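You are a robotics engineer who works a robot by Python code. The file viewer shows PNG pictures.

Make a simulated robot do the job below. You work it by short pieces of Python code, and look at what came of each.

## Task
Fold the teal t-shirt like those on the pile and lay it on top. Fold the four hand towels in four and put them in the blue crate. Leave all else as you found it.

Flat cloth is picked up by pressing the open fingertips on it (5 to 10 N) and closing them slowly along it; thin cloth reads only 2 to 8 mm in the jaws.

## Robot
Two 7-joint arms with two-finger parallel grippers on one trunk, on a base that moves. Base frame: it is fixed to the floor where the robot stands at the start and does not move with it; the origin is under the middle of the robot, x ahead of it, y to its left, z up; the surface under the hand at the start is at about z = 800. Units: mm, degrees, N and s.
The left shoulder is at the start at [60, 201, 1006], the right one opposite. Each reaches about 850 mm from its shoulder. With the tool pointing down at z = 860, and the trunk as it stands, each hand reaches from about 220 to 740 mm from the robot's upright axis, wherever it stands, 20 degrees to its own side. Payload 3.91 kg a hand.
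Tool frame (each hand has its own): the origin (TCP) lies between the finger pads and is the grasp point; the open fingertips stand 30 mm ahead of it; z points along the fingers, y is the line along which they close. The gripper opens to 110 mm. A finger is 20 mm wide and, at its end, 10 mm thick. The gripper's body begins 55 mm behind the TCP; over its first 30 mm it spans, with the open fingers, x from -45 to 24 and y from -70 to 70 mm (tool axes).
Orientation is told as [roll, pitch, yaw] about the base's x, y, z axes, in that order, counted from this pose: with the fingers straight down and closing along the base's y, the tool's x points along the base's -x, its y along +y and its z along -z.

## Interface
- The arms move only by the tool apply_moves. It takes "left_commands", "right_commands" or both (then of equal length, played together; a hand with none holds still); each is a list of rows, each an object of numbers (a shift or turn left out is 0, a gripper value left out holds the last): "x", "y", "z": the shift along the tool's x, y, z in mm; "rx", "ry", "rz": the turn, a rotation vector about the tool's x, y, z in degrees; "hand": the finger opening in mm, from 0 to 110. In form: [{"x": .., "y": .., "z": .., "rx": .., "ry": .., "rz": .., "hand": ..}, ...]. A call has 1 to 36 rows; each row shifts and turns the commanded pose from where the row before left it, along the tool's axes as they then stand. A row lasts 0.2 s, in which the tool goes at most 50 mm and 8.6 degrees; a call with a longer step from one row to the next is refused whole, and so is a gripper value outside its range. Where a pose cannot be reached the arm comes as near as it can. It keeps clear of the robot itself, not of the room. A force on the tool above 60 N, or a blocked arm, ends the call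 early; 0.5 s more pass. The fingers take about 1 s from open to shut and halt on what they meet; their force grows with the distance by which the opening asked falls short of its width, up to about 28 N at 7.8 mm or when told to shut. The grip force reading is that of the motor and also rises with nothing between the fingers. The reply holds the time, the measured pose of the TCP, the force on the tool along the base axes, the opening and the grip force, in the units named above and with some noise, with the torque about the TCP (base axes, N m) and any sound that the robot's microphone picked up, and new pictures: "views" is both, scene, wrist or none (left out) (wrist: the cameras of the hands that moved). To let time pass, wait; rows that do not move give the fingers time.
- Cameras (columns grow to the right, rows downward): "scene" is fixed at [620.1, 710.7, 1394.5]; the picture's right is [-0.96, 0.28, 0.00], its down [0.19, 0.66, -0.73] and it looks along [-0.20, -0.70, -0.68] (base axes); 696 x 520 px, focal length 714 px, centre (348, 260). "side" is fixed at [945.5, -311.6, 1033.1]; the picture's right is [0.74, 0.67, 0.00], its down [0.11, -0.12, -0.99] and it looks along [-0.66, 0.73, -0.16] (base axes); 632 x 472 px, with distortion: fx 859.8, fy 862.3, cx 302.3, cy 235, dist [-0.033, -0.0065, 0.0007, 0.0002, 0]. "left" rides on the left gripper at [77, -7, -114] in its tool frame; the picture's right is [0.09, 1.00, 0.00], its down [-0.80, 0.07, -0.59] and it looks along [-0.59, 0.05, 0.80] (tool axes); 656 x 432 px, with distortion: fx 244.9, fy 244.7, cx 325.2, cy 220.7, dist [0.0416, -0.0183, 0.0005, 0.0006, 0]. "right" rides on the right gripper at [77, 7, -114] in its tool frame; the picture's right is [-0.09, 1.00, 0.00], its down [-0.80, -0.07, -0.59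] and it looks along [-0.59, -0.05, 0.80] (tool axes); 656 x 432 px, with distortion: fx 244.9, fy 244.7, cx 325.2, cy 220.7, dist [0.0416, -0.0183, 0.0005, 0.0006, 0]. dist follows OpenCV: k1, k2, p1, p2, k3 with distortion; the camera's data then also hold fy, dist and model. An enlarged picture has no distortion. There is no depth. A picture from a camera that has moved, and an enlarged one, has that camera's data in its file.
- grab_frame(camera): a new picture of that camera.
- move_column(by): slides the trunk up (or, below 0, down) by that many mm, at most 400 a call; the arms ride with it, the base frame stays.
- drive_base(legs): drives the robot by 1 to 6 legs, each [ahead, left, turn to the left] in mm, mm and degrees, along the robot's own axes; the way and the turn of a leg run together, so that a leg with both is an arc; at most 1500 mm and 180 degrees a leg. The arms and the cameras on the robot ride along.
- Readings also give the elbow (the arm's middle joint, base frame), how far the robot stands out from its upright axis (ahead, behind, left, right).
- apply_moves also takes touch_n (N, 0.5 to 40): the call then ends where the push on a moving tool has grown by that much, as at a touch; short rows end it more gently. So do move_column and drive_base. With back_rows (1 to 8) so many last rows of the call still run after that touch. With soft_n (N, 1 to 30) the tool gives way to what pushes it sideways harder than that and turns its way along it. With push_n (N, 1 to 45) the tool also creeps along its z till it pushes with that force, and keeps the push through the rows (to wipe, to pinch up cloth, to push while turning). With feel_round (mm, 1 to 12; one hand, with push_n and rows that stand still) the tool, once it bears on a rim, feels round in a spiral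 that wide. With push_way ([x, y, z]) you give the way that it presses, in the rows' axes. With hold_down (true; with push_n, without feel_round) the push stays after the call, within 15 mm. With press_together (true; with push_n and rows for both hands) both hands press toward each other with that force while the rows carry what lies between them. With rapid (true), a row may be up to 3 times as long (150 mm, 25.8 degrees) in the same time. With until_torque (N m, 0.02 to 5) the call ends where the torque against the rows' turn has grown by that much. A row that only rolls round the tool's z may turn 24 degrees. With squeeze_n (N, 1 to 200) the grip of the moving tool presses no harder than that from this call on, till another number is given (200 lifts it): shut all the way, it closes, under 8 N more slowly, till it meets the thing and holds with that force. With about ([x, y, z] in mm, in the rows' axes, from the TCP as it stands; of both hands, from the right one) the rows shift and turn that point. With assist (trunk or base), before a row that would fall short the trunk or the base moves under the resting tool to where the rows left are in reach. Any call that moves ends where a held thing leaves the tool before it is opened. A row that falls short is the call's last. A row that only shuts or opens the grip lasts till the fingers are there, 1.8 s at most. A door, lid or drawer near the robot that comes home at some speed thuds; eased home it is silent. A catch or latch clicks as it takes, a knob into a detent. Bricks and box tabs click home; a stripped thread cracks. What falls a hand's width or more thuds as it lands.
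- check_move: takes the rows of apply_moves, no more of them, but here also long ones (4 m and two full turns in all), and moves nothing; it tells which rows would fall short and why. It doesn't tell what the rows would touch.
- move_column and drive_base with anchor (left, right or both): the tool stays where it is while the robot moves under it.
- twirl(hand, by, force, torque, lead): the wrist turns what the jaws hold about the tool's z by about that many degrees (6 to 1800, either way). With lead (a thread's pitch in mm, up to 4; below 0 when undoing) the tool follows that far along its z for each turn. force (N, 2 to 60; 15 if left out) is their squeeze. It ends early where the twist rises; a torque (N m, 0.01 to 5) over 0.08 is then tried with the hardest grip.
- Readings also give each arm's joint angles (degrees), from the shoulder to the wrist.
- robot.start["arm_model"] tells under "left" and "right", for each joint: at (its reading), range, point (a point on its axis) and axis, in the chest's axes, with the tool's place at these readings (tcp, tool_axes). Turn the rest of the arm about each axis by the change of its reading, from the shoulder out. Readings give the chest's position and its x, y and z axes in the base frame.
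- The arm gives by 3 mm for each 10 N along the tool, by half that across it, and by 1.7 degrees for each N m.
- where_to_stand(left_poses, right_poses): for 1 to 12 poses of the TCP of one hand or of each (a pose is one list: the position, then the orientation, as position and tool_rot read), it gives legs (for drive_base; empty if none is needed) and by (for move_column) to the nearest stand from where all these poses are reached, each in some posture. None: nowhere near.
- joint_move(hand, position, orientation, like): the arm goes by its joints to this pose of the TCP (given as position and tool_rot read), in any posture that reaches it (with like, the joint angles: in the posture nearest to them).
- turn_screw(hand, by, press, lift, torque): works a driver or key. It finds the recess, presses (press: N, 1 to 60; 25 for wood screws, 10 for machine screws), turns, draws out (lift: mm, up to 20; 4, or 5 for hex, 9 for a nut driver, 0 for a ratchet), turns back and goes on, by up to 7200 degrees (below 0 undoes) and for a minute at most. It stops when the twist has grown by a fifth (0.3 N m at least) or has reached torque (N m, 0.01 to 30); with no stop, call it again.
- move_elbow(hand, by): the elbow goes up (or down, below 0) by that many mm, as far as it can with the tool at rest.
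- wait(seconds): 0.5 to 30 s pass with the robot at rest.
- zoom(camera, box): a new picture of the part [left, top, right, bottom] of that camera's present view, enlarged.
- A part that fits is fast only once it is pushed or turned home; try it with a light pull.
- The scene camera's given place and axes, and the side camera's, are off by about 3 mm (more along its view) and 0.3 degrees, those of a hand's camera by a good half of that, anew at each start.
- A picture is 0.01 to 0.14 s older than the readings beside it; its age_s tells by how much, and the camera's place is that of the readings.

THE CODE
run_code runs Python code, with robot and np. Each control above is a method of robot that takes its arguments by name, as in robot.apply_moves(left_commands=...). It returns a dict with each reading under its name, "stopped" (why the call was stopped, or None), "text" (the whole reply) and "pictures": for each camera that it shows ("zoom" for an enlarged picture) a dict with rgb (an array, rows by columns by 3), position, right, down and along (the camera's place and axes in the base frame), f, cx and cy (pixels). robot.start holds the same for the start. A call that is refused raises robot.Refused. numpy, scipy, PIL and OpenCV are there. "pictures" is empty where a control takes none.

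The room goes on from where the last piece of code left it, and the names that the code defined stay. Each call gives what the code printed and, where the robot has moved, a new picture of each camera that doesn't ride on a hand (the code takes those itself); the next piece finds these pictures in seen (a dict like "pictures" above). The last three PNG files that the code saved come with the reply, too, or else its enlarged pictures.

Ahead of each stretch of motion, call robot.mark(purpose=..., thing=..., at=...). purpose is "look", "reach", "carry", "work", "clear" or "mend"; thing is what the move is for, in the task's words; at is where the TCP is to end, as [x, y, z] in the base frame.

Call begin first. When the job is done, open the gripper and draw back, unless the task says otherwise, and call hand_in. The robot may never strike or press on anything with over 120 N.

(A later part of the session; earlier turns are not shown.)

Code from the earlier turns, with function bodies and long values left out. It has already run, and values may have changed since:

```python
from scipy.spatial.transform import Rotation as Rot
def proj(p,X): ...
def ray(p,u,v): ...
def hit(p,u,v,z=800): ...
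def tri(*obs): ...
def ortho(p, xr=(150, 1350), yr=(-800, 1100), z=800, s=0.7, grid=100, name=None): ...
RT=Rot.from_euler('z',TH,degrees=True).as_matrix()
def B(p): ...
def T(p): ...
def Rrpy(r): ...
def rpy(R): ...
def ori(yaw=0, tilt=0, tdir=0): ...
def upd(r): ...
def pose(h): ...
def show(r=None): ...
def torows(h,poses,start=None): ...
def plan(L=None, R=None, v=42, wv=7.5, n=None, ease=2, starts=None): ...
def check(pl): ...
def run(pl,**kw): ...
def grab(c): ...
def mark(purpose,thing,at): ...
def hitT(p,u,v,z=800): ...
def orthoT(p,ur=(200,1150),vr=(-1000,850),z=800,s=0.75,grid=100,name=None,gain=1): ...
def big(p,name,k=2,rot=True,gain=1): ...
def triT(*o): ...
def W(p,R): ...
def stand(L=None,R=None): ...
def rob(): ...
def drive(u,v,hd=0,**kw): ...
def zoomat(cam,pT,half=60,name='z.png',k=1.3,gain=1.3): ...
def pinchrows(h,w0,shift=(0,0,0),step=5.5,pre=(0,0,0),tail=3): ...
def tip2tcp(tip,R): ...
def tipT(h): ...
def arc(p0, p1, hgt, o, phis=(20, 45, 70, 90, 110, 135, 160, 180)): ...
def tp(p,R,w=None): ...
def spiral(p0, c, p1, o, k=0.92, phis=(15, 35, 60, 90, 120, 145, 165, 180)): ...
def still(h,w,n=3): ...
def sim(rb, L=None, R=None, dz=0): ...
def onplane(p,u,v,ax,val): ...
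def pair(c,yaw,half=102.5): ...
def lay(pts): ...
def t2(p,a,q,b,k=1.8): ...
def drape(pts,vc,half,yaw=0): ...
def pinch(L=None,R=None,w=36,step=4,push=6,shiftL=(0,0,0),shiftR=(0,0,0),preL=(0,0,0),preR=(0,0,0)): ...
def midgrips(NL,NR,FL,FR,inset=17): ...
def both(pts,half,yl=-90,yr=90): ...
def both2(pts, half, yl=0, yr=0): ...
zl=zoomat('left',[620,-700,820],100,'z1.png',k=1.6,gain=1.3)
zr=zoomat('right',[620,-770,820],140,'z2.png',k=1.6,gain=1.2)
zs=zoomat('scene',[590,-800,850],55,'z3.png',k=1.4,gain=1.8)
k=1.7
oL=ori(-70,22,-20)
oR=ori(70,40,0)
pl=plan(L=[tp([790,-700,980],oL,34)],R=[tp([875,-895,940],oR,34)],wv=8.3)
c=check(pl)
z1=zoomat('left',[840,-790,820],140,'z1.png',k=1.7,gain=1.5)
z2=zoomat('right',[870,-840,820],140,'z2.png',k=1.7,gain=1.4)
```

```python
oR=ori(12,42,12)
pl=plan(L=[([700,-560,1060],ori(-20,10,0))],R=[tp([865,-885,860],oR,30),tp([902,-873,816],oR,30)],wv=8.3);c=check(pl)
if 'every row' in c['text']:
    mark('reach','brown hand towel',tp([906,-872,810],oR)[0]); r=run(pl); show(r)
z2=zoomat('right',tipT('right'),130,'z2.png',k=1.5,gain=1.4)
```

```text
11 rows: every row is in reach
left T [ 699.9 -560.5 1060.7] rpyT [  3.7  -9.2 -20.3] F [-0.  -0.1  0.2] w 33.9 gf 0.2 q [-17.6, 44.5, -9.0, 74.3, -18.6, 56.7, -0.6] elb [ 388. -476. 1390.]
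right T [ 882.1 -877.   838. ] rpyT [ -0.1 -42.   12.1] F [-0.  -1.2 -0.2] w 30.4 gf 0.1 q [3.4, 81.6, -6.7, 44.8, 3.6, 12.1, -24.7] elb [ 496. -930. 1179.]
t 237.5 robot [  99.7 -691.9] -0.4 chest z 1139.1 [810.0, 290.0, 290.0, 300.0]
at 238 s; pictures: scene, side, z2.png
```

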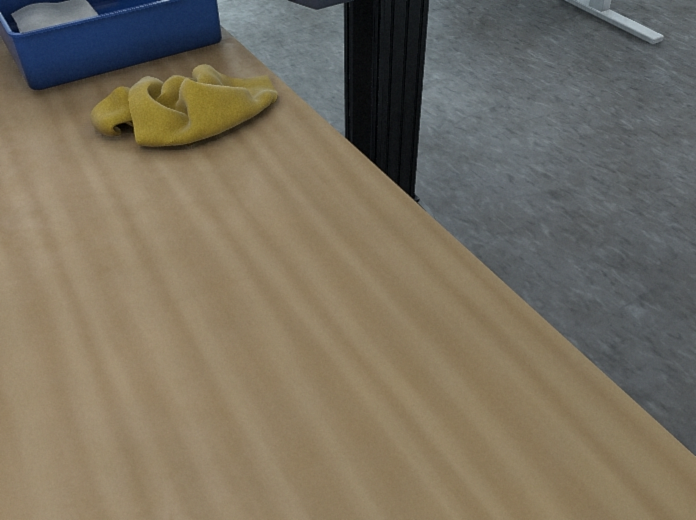

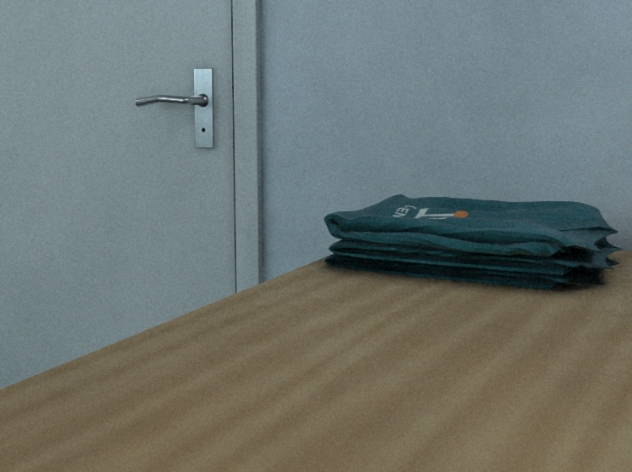

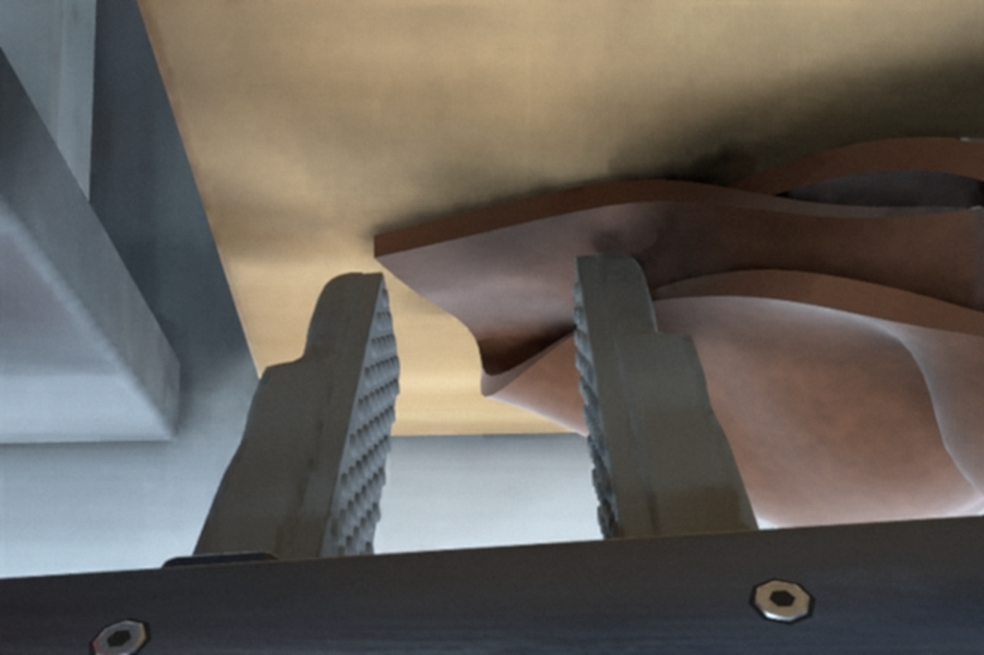

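```python
def pinch1(h,w,push=6,shift=(0,0,0),pre=(0,0,0),step=4):
    p,Q=pose(h); ws=list(np.linspace(w,12,int(np.ceil((w-12)/step))+1)[1:])+[0.]; d=Q.T@B(shift); e=Q.T@B(pre)
    rows=[dict(x=float(e[0]),y=float(e[1]),z=float(e[2])),dict(x=0.)]; prev=w
    for x in ws:
        f=(prev-x)/w; prev=x; rows.append(dict(x=float(d[0]*f),y=float(d[1]*f),z=float(d[2]*f),hand=float(x)))
    r=run({h:rows+[dict(x=0.)]*3},push_n=push,push_way=[float(x) for x in Q.T@np.array([0,0,-1.])]); show(r); return r
r=run(plan(R=[tp([902,-865,814],oR)],n=1))
r=pinch1('right',30); print(tipT('right'))
z2=zoomat('right',tipT('right'),130,'z2.png',k=1.5,gain=1.4)
```

```text
left T [ 699.9 -560.2 1060.7] rpyT [  3.7  -9.3 -20.3] F [-0.2  0.1  0.2] w 33.9 gf 0.1 q [-17.6, 44.6, -9.0, 74.2, -18.6, 56.7, -0.7] elb [ 388. -476. 1390.]
right T [ 883.4 -868.6  832.3] rpyT [  0.2 -42.4  11.9] F [0.8 0.2 6.1] w 0.0 gf 22.2 q [3.0, 83.0, -6.7, 43.7, 3.7, 11.6, -24.3] elb [ 497. -925. 1172.]
t 242.4 robot [  99.7 -691.9] -0.4 chest z 1139.1 [810.0, 290.0, 290.0, 290.0]
[ 903.13584253 -864.29433279  810.14647475]
at 242 s; pictures: scene, side, z2.png
```

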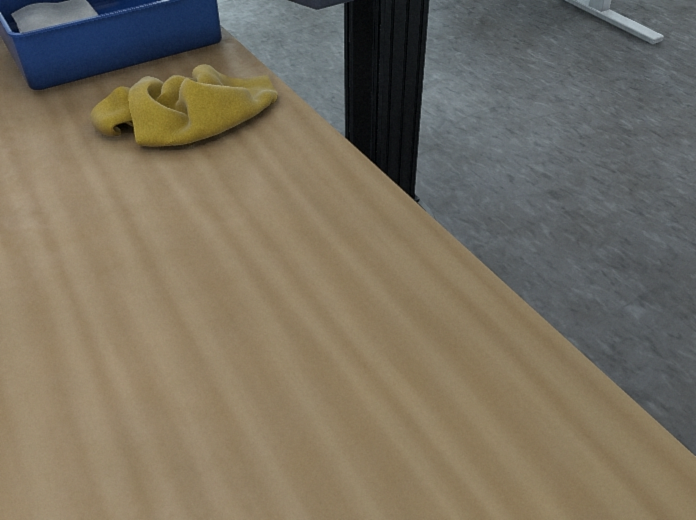

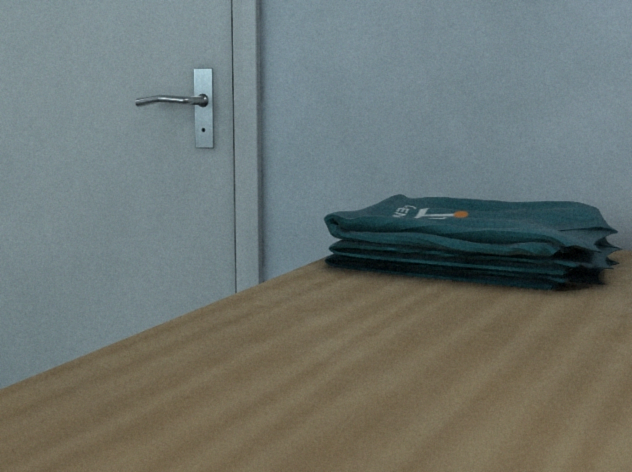

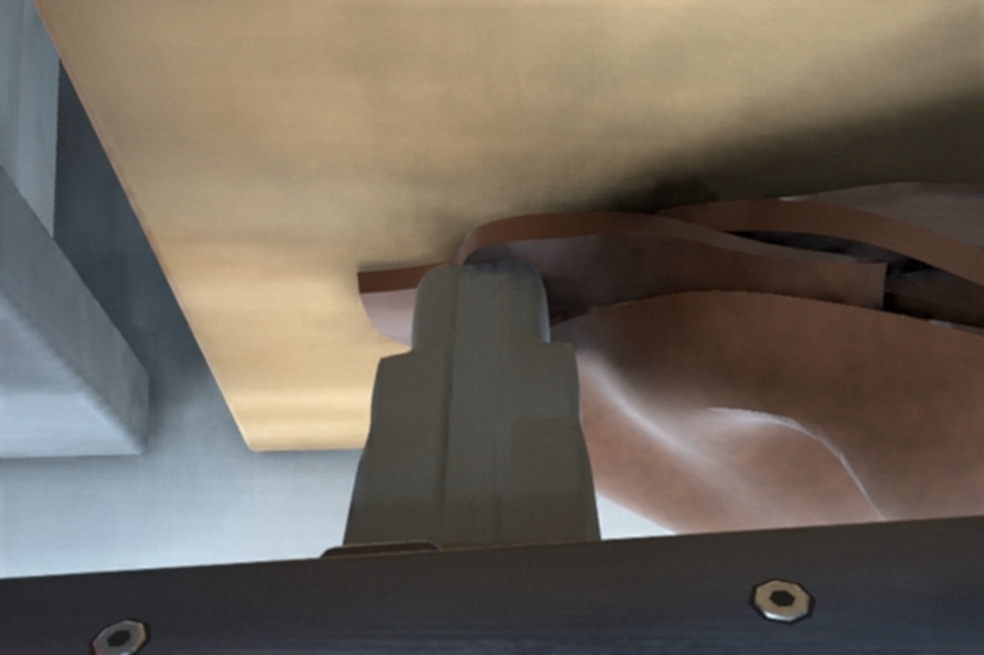

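```python
mark('mend','brown hand towel',tp([900,-862,822],oR)[0])
r=run(plan(R=[tp([899,-865,822],oR)],n=1)); r=run({'right':[dict(x=0.,hand=36.),dict(x=0.)]}); show(r)
z2=zoomat('right',tipT('right'),130,'z2.png',k=1.5,gain=1.4); z1=zoomat('left',[890,-850,810],60,'z1.png',k=1.5,gain=1.4)
orthoT(z2,ur=(840,980),vr=(-930,-790),s=5,grid=10,name='oR.png',z=804,gain=1.6);
```

```text
left T [ 700.  -560.4 1060.6] rpyT [  3.7  -9.2 -20.3] F [-0.1 -0.1  0.1] w 33.9 gf 0.0 q [-17.6, 44.5, -9.0, 74.3, -18.6, 56.7, -0.7] elb [ 388. -476. 1390.]
right T [ 878.9 -869.6  840.9] rpyT [ -0.2 -41.7  12.2] F [-0.  -1.2 -0.5] w 36.0 gf 0.0 q [2.1, 80.9, -7.8, 46.4, 3.7, 11.6, -23.5] elb [ 495. -924. 1185.]
t 244.2 robot [  99.7 -691.9] -0.4 chest z 1139.0 [810.0, 290.0, 290.0, 290.0]
at 244 s; pictures: scene, side, z2.png, z1.png, oR.png
```

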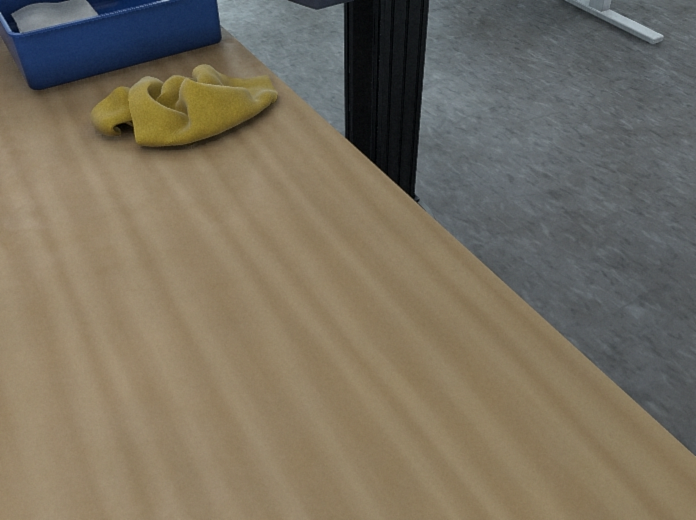

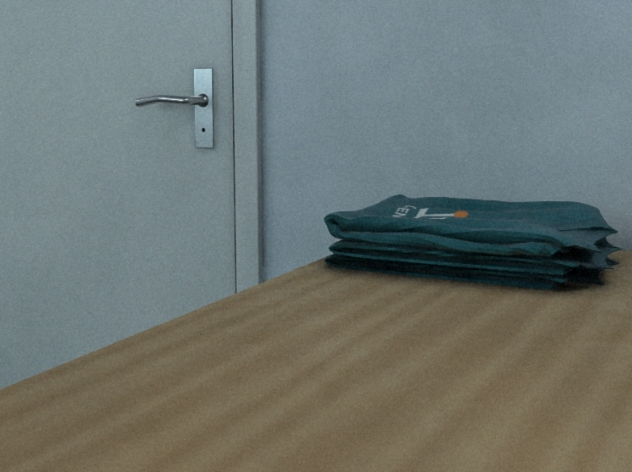

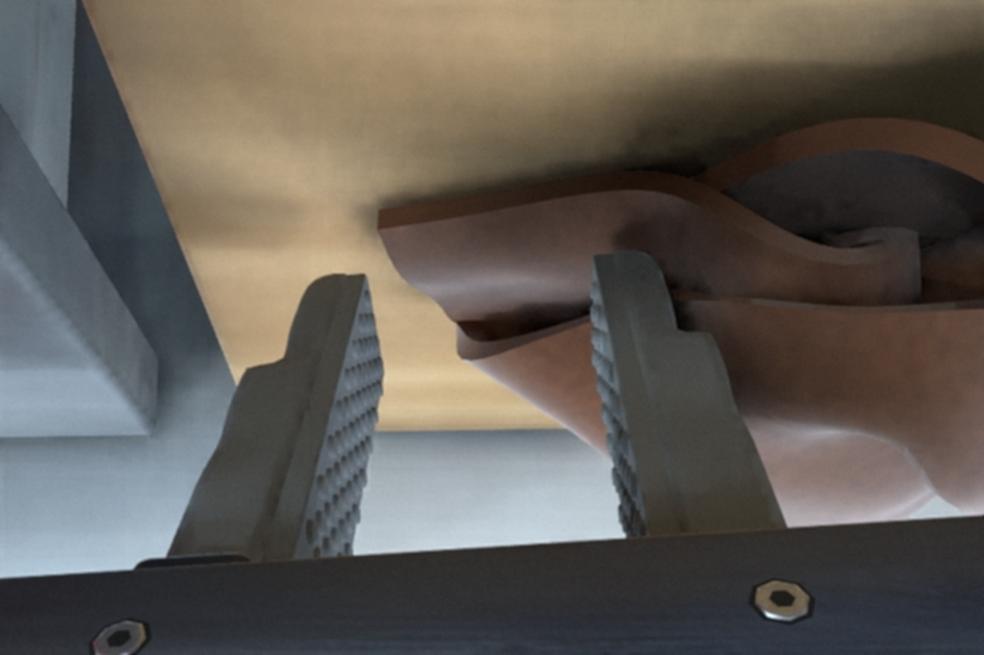

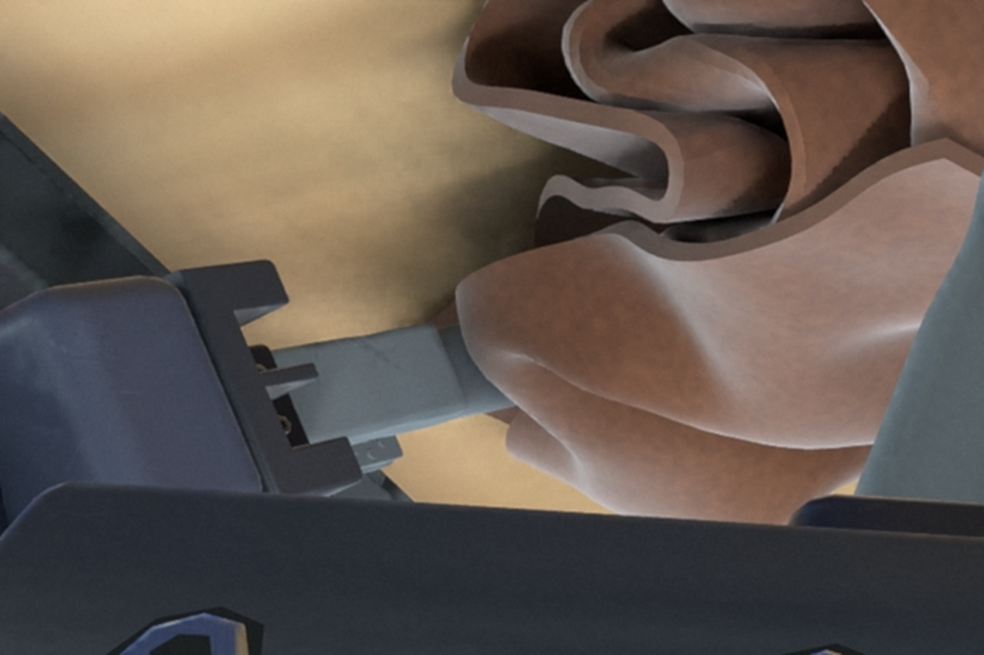

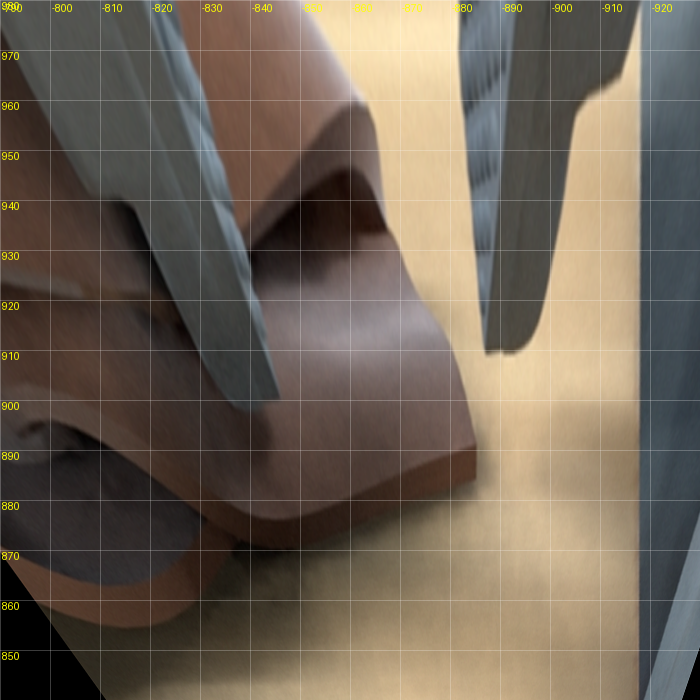

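```python
oR2=RT@Rot.from_rotvec(np.radians(2.5)*np.array([np.cos(np.radians(12)),np.sin(np.radians(12)),0])).as_matrix()@RT.T@oR
print(T(oR2[:,1]))
r=run(plan(R=[tp([898,-853,819],oR2),tp([899,-853,814],oR2)],n=2))
r=pinch1('right',36,push=8,step=3.5); print(tipT('right'))
z2=zoomat('right',tipT('right'),130,'z2.png',k=1.5,gain=1.4)
```

```text
[-0.2077138   0.97721662  0.04361939]
left T [ 699.8 -560.1 1060.7] rpyT [  3.7  -9.3 -20.3] F [-0.  -0.1  0.2] w 33.9 gf 0.0 q [-17.5, 44.6, -9.0, 74.1, -18.6, 56.7, -0.7] elb [ 388. -476. 1390.]
right T [ 879.8 -857.1  832.3] rpyT [  3.9 -42.4   9.5] F [-1.   0.3  9.3] w 3.8 gf 27.9 q [3.7, 82.7, -3.9, 44.5, 4.1, 11.6, -24.9] elb [ 497. -929. 1172.]
t 250.2 robot [  99.7 -691.9] -0.4 chest z 1139.1 [810.0, 290.0, 290.0, 300.0]
[ 899.34739185 -851.76111402  810.19764148]
at 250 s; pictures: scene, side, z2.png
```

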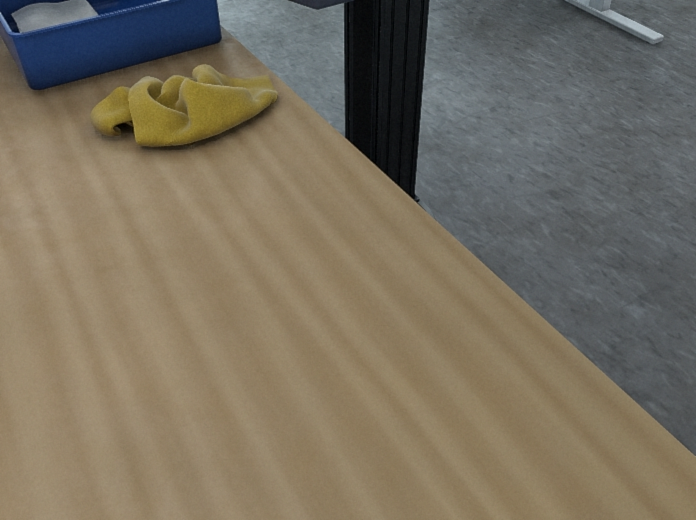

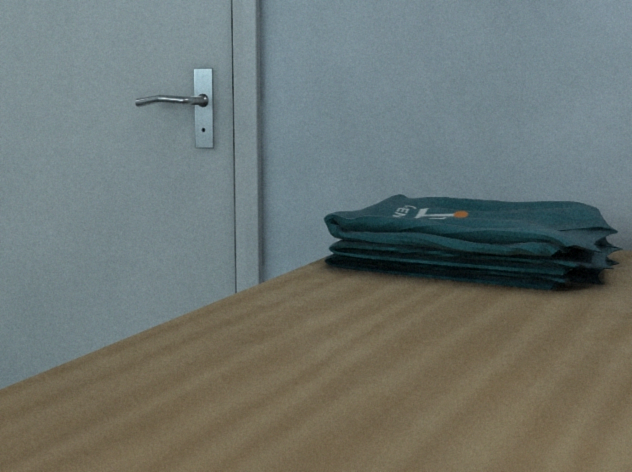

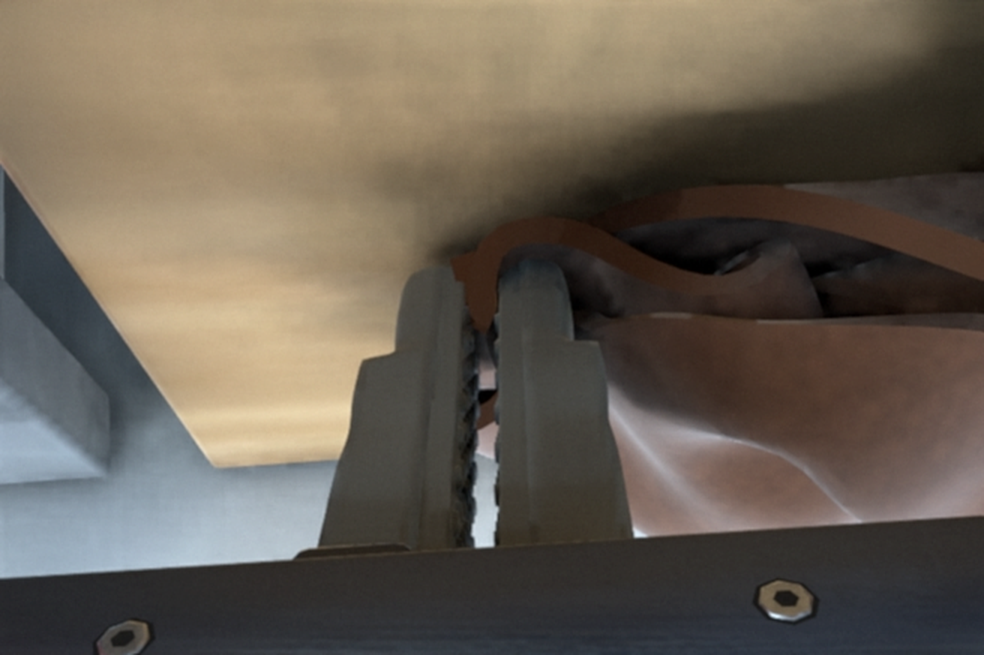

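```python
Rw=[tp([880,-840,900],ori(10,42,10)),tp([840,-800,1150],ori(5,48,5)),tp([790,-790,1380],ori(0,56,0)),tp([760,-800,1450],ori(0,60,0))]
pl=plan(R=Rw,L=[(None,None),([640,-480,1100],ori(-60,30,-60))]);c=check(pl)
if 'every row' in c['text']:
    mark('carry','brown hand towel',Rw[-1][0]); r=run(pl); show(r)
a=grab('left');b=grab('right');big(a,'left.png',1.5,gain=1.3);big(b,'right.png',1.5,gain=1.2)
```

```text
18 rows: every row is in reach
left T [ 639.9 -481.7 1100.9] rpyT [ -0.  -29.8 -60. ] F [ 0.1 -0.7 -0.1] w 33.9 gf 0.2 q [17.5, 26.4, 16.0, 90.7, 0.0, 49.6, -66.5] elb [ 306. -345. 1408.]
right T [ 737.7 -795.  1460.5] rpyT [ -1.2 -59.6   1. ] F [ 0.3 -1.3 -0.3] w 3.8 gf 28.2 q [-55.1, 33.8, -51.8, 49.8, -4.9, 51.8, 11.7] elb [ 270. -845. 1456.]
t 255.0 robot [  99.7 -691.9] -0.4 chest z 1139.0 [670.0, 290.0, 420.0, 300.0]
at 255 s; pictures: scene, side, left.png, right.png
```

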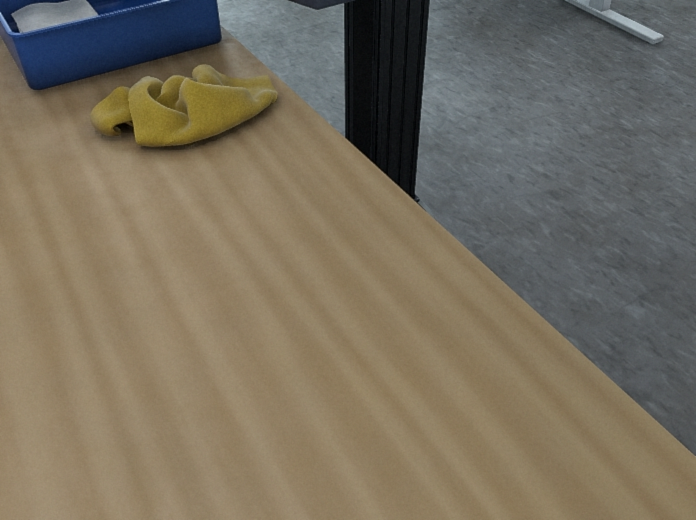

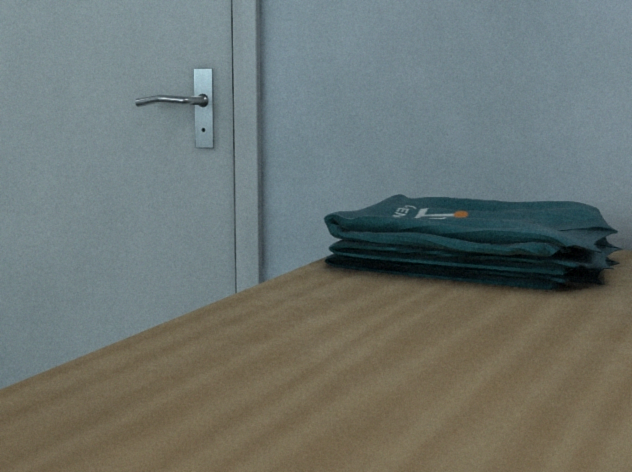

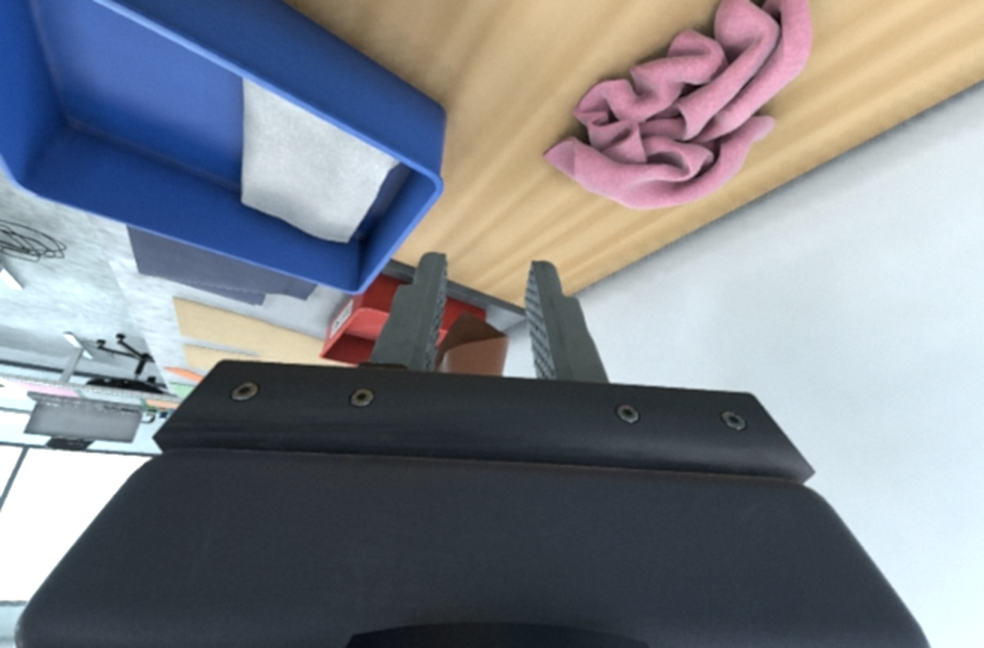

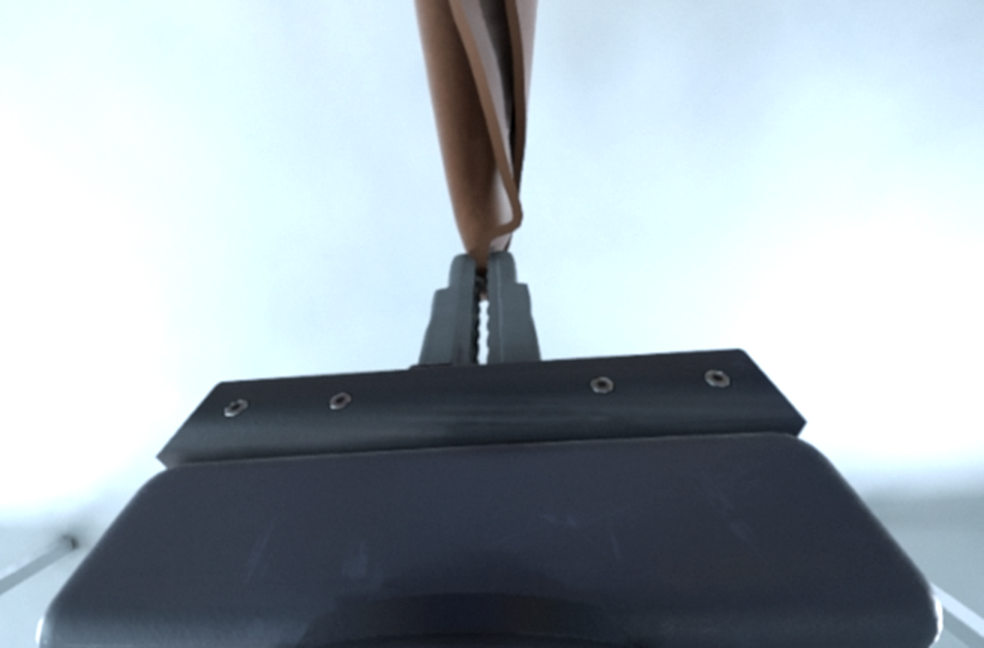

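```python
print(onplane(a,462/1.5,313/1.5,1,-795))
mark('carry','brown hand towel',[770,-130,1460])
r=drive(130,-20,0); show(r); print(tipT('right'))
sc=grab('scene');sd=grab('side');big(sc,'sc.png',1.6,gain=1.4);big(sd,'sd.png',1.6,gain=1.8);a=grab('left');big(a,'left.png',1.5,gain=1.3)
```

```text
[ 801. -795.  927.]
left T [ 665.1  195.2 1100.4] rpyT [ -0.  -29.8 -59.6] F [ 0.2 -0.1  0. ] w 33.9 gf 0.0 q [17.6, 26.4, 16.0, 90.8, 0.0, 49.6, -66.6] elb [ 330.  329. 1408.]
right T [ 765.3 -118.  1460.6] rpyT [ -1.3 -59.6   1.4] F [ 0.5 -1.4 -0.7] w 3.8 gf 27.7 q [-55.1, 33.9, -51.8, 49.6, -4.8, 51.9, 11.7] elb [ 298. -171. 1456.]
t 259.3 robot [130.2 -18.7] 0.2 chest z 1139.0 [670.0, 290.0, 420.0, 300.0]
[ 791.13070484 -118.00105821 1445.42289453]
at 261 s; pictures: scene, side, sc.png, sd.png, left.png
```

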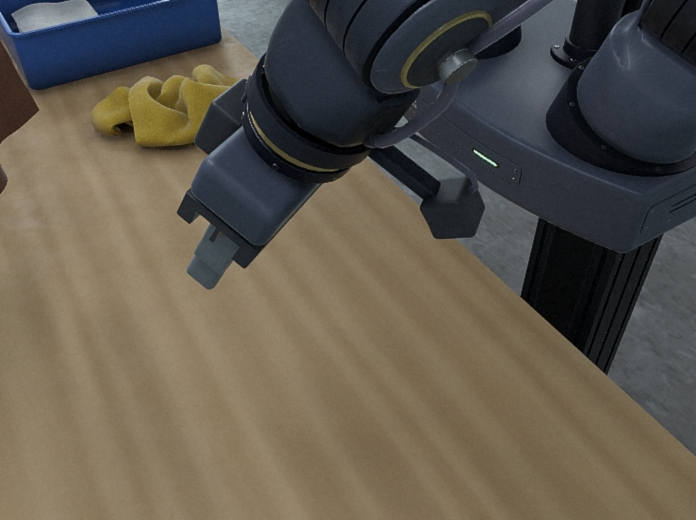

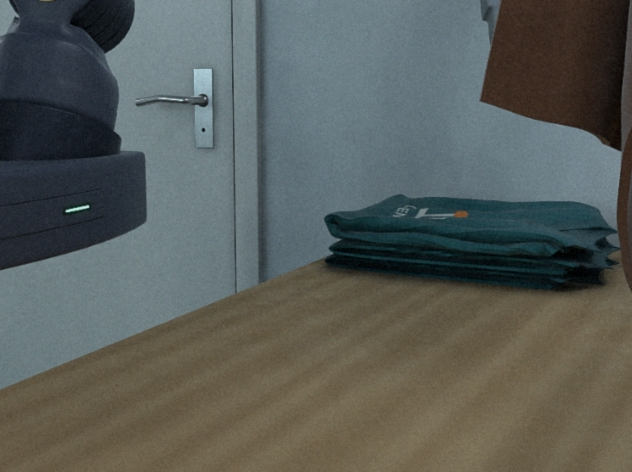

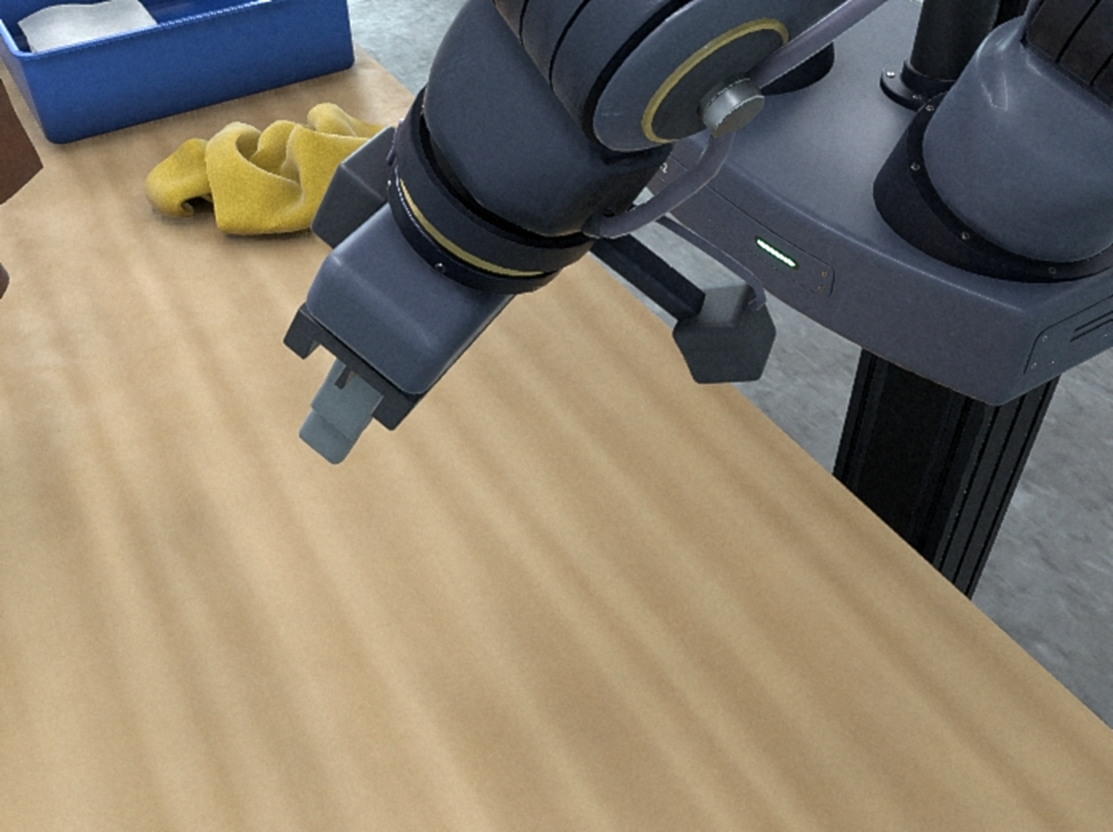

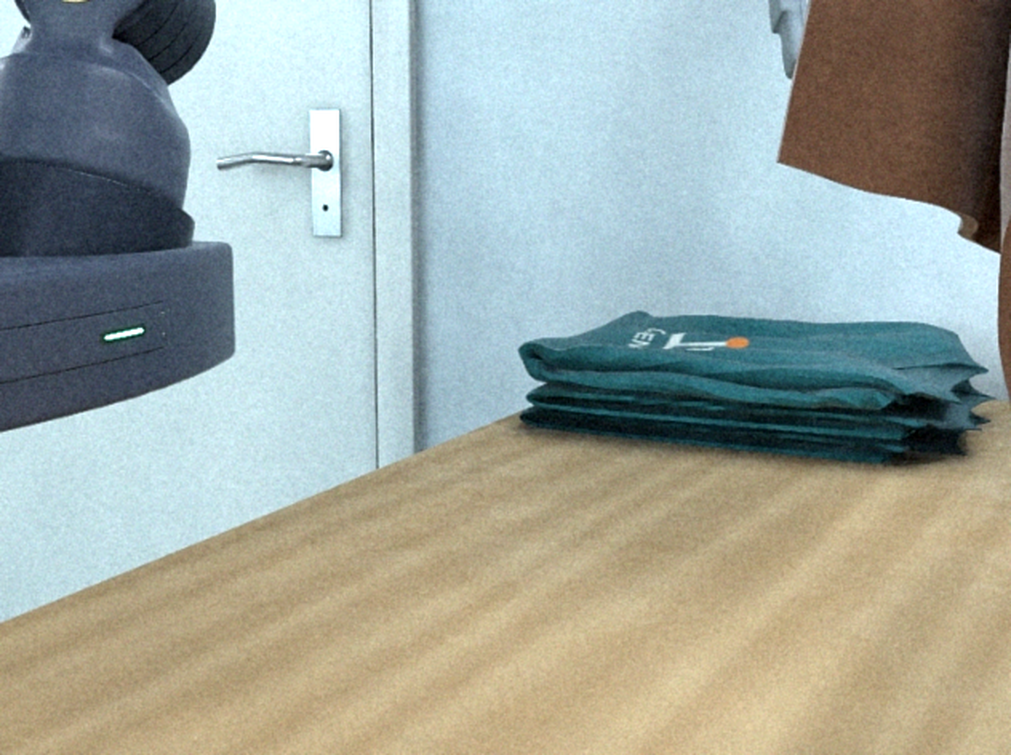

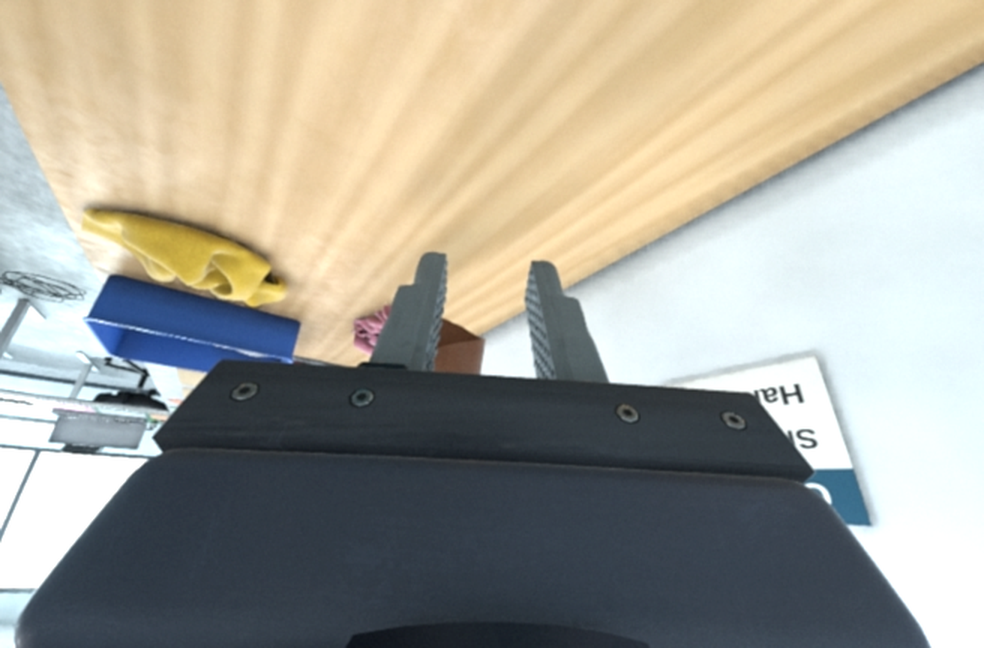

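```python
zs=robot.zoom(camera='side',box=[440,0,632,160])['pictures']['zoom'];big(zs,'z1.png',1.5,gain=2)
zc=robot.zoom(camera='scene',box=[0,20,160,200])['pictures']['zoom'];big(zc,'z2.png',1.5,gain=1.8)
print(triT((sc,38.5,110),(sd,481,101)))
def epi(p,uv,q,tlist):
    d=ray(p,*uv); return [(t,proj(q,p['position']+d*t).round(1)) for t in tlist]
def edge3d(p,a,b,q,c,d):
    # direction of a line seen as a-b in p and c-d in q
    n1=np.cross(ray(p,*a),ray(p,*b));n2=np.cross(ray(q,*c),ray(q,*d));e=np.cross(n1,n2);return T(e/np.linalg.norm(e))
print(edge3d(sc,(38.5,110),(0,45),sd,(481,101),(501,0)),edge3d(sc,(38.5,110),(0,143),sd,(481,101),(560,125)))
```

```text
(array([ 723.5, -152.3, 1029. ]), array([1., 1.]))
[-0.18504961  0.06009825 -0.98088982] [ 0.90272069  0.32238575 -0.28489083]
at 264 s; pictures: z1.png, z2.png
```

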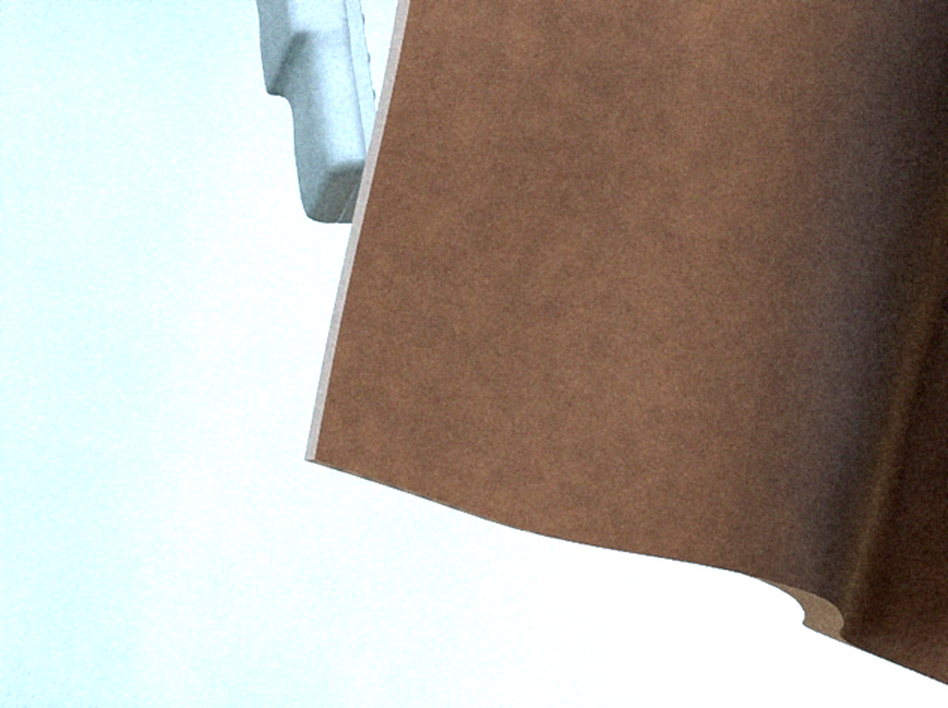

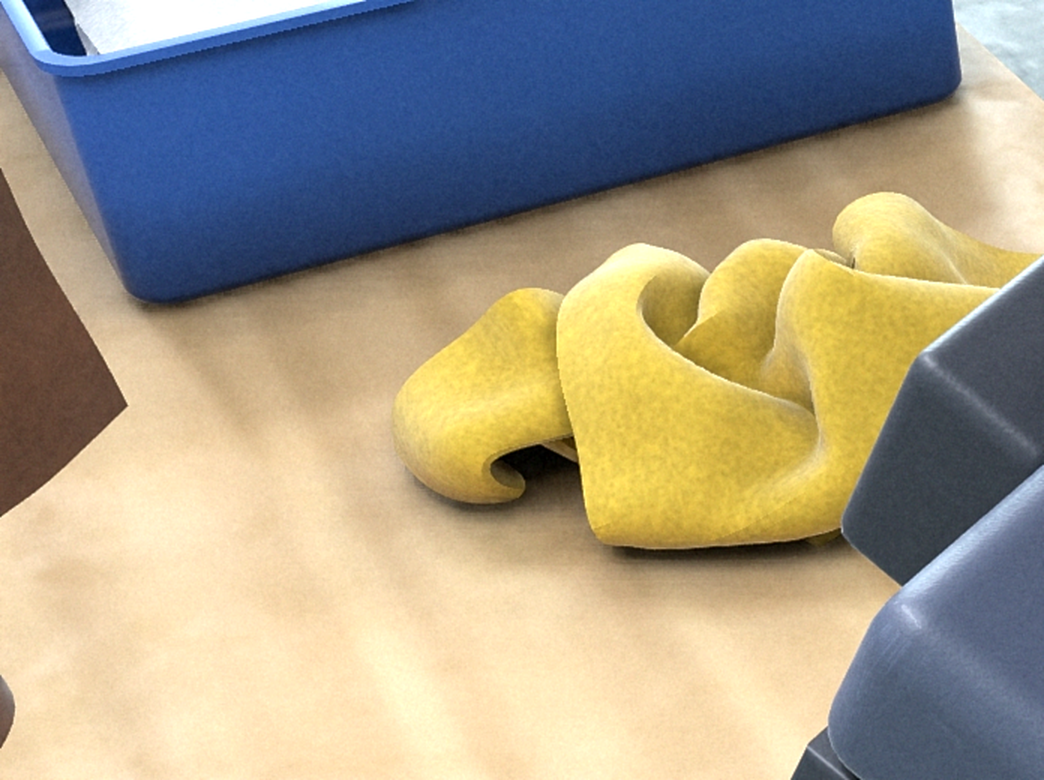

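```python
C=np.array([723.5,-152.3,1029]);es=np.array([0.903,0.322,-0.285]);el=np.array([0.185,-0.06,0.981])
oG=ori(20,66,20); dz=T(oG[:,2]); G=C+24*es+15*el; print(G)
Lw=[tp([640,-20,1075],ori(-15,48,-15),44),tp(G-75*dz,oG,44)]
c=check(plan(L=Lw+[tp(G,oG)],wv=8))
if 'every row' in c['text']:
    mark('reach','brown hand towel',tp(G,oG)[0]); r=run(plan(L=Lw,wv=8)); show(r)
a=grab('left');big(a,'left.png',1.5,gain=1.3); sc=grab('scene');sd=grab('side')
```

```text
[ 747.947 -145.472 1036.875]
15 rows: every row is in reach
left T [ 658.4 -178.2 1079.2] rpyT [ -0.4 -65.9  20.4] F [0.2 1.  1.3] w 43.8 gf 0.1 q [-72.8, 72.6, -31.2, 75.4, 119.4, -53.3, -64.0] elb [ 285.  -73. 1339.]
right T [ 765.2 -120.8 1460.4] rpyT [ -1.1 -59.6   1.2] F [ 0.7 -1.  -0.8] w 3.8 gf 28.1 q [-55.0, 34.0, -51.8, 49.5, -4.8, 52.0, 11.7] elb [ 298. -171. 1455.]
t 272.6 robot [130.2 -18.8] 0.2 chest z 1138.6 [670.0, 290.0, 290.0, 300.0]
at 273 s; pictures: scene, side, left.png
```

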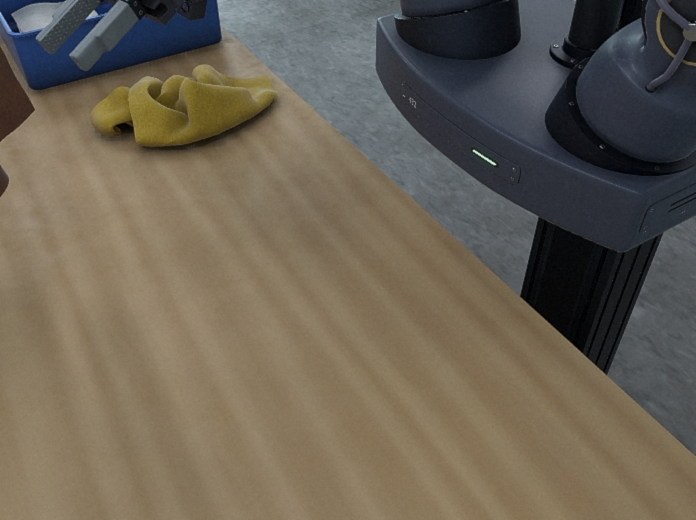

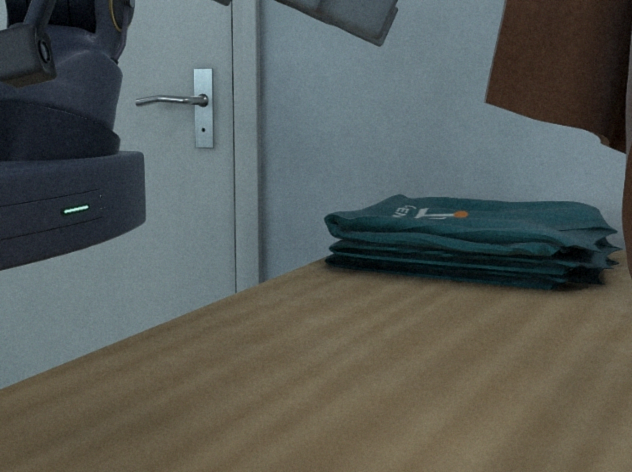

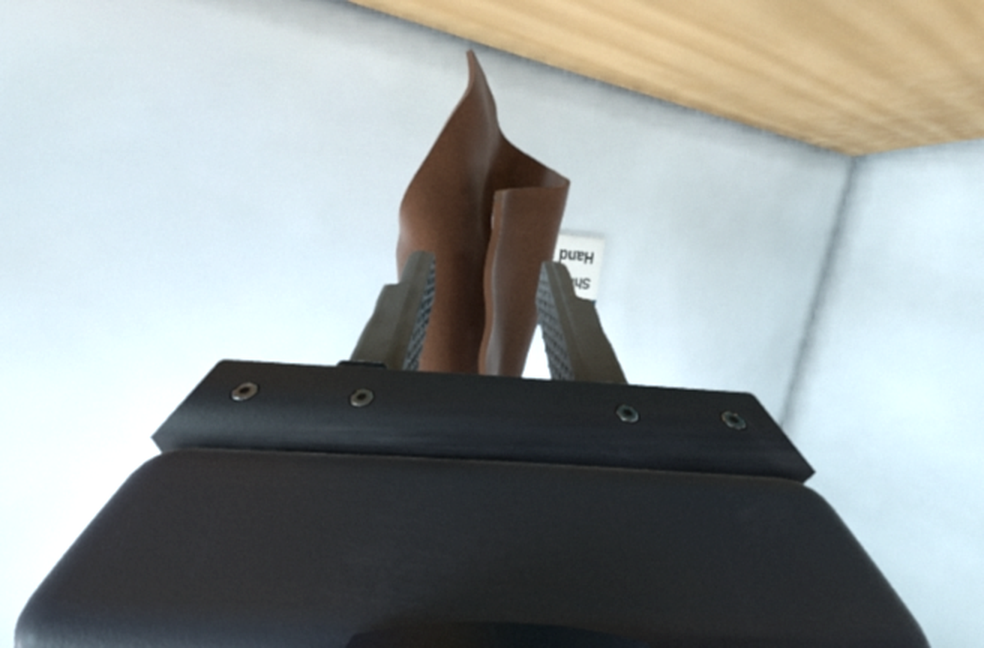

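```python
C2_,e=triT((sc,35,109),(sd,486,101));print(C2_,e, proj(a,B(C2_))*1.5)
G=C2_+24*es+15*el
r=run(plan(L=[tp(G,oG)],v=25,ease=1)); 
r=run({'left':[dict(x=0.,hand=20.),dict(x=0.,hand=0.),dict(x=0.),dict(x=0.)]}); show(r)
a=grab('left');big(a,'left.png',1.5,gain=1.3)
```

```text
[ 726.3 -155.1 1029.2] [0.6 0.6] [487.03060349 197.50406901]
left T [ 724.8 -157.8 1049.6] rpyT [  1.  -66.1  19.3] F [0.2 0.8 1.4] w 2.8 gf 28.0 q [-64.1, 78.1, -32.6, 67.8, 117.2, -48.8, -65.5] elb [ 334.  -73. 1307.]
right T [ 765.2 -120.7 1460.5] rpyT [ -1.1 -59.6   1.2] F [ 0.5 -1.2 -0.6] w 3.8 gf 27.9 q [-55.1, 33.9, -51.8, 49.7, -4.8, 51.9, 11.7] elb [ 298. -172. 1456.]
t 275.8 robot [130.2 -18.8] 0.2 chest z 1139.1 [670.0, 290.0, 300.0, 300.0]
at 276 s; pictures: scene, side, left.png
```

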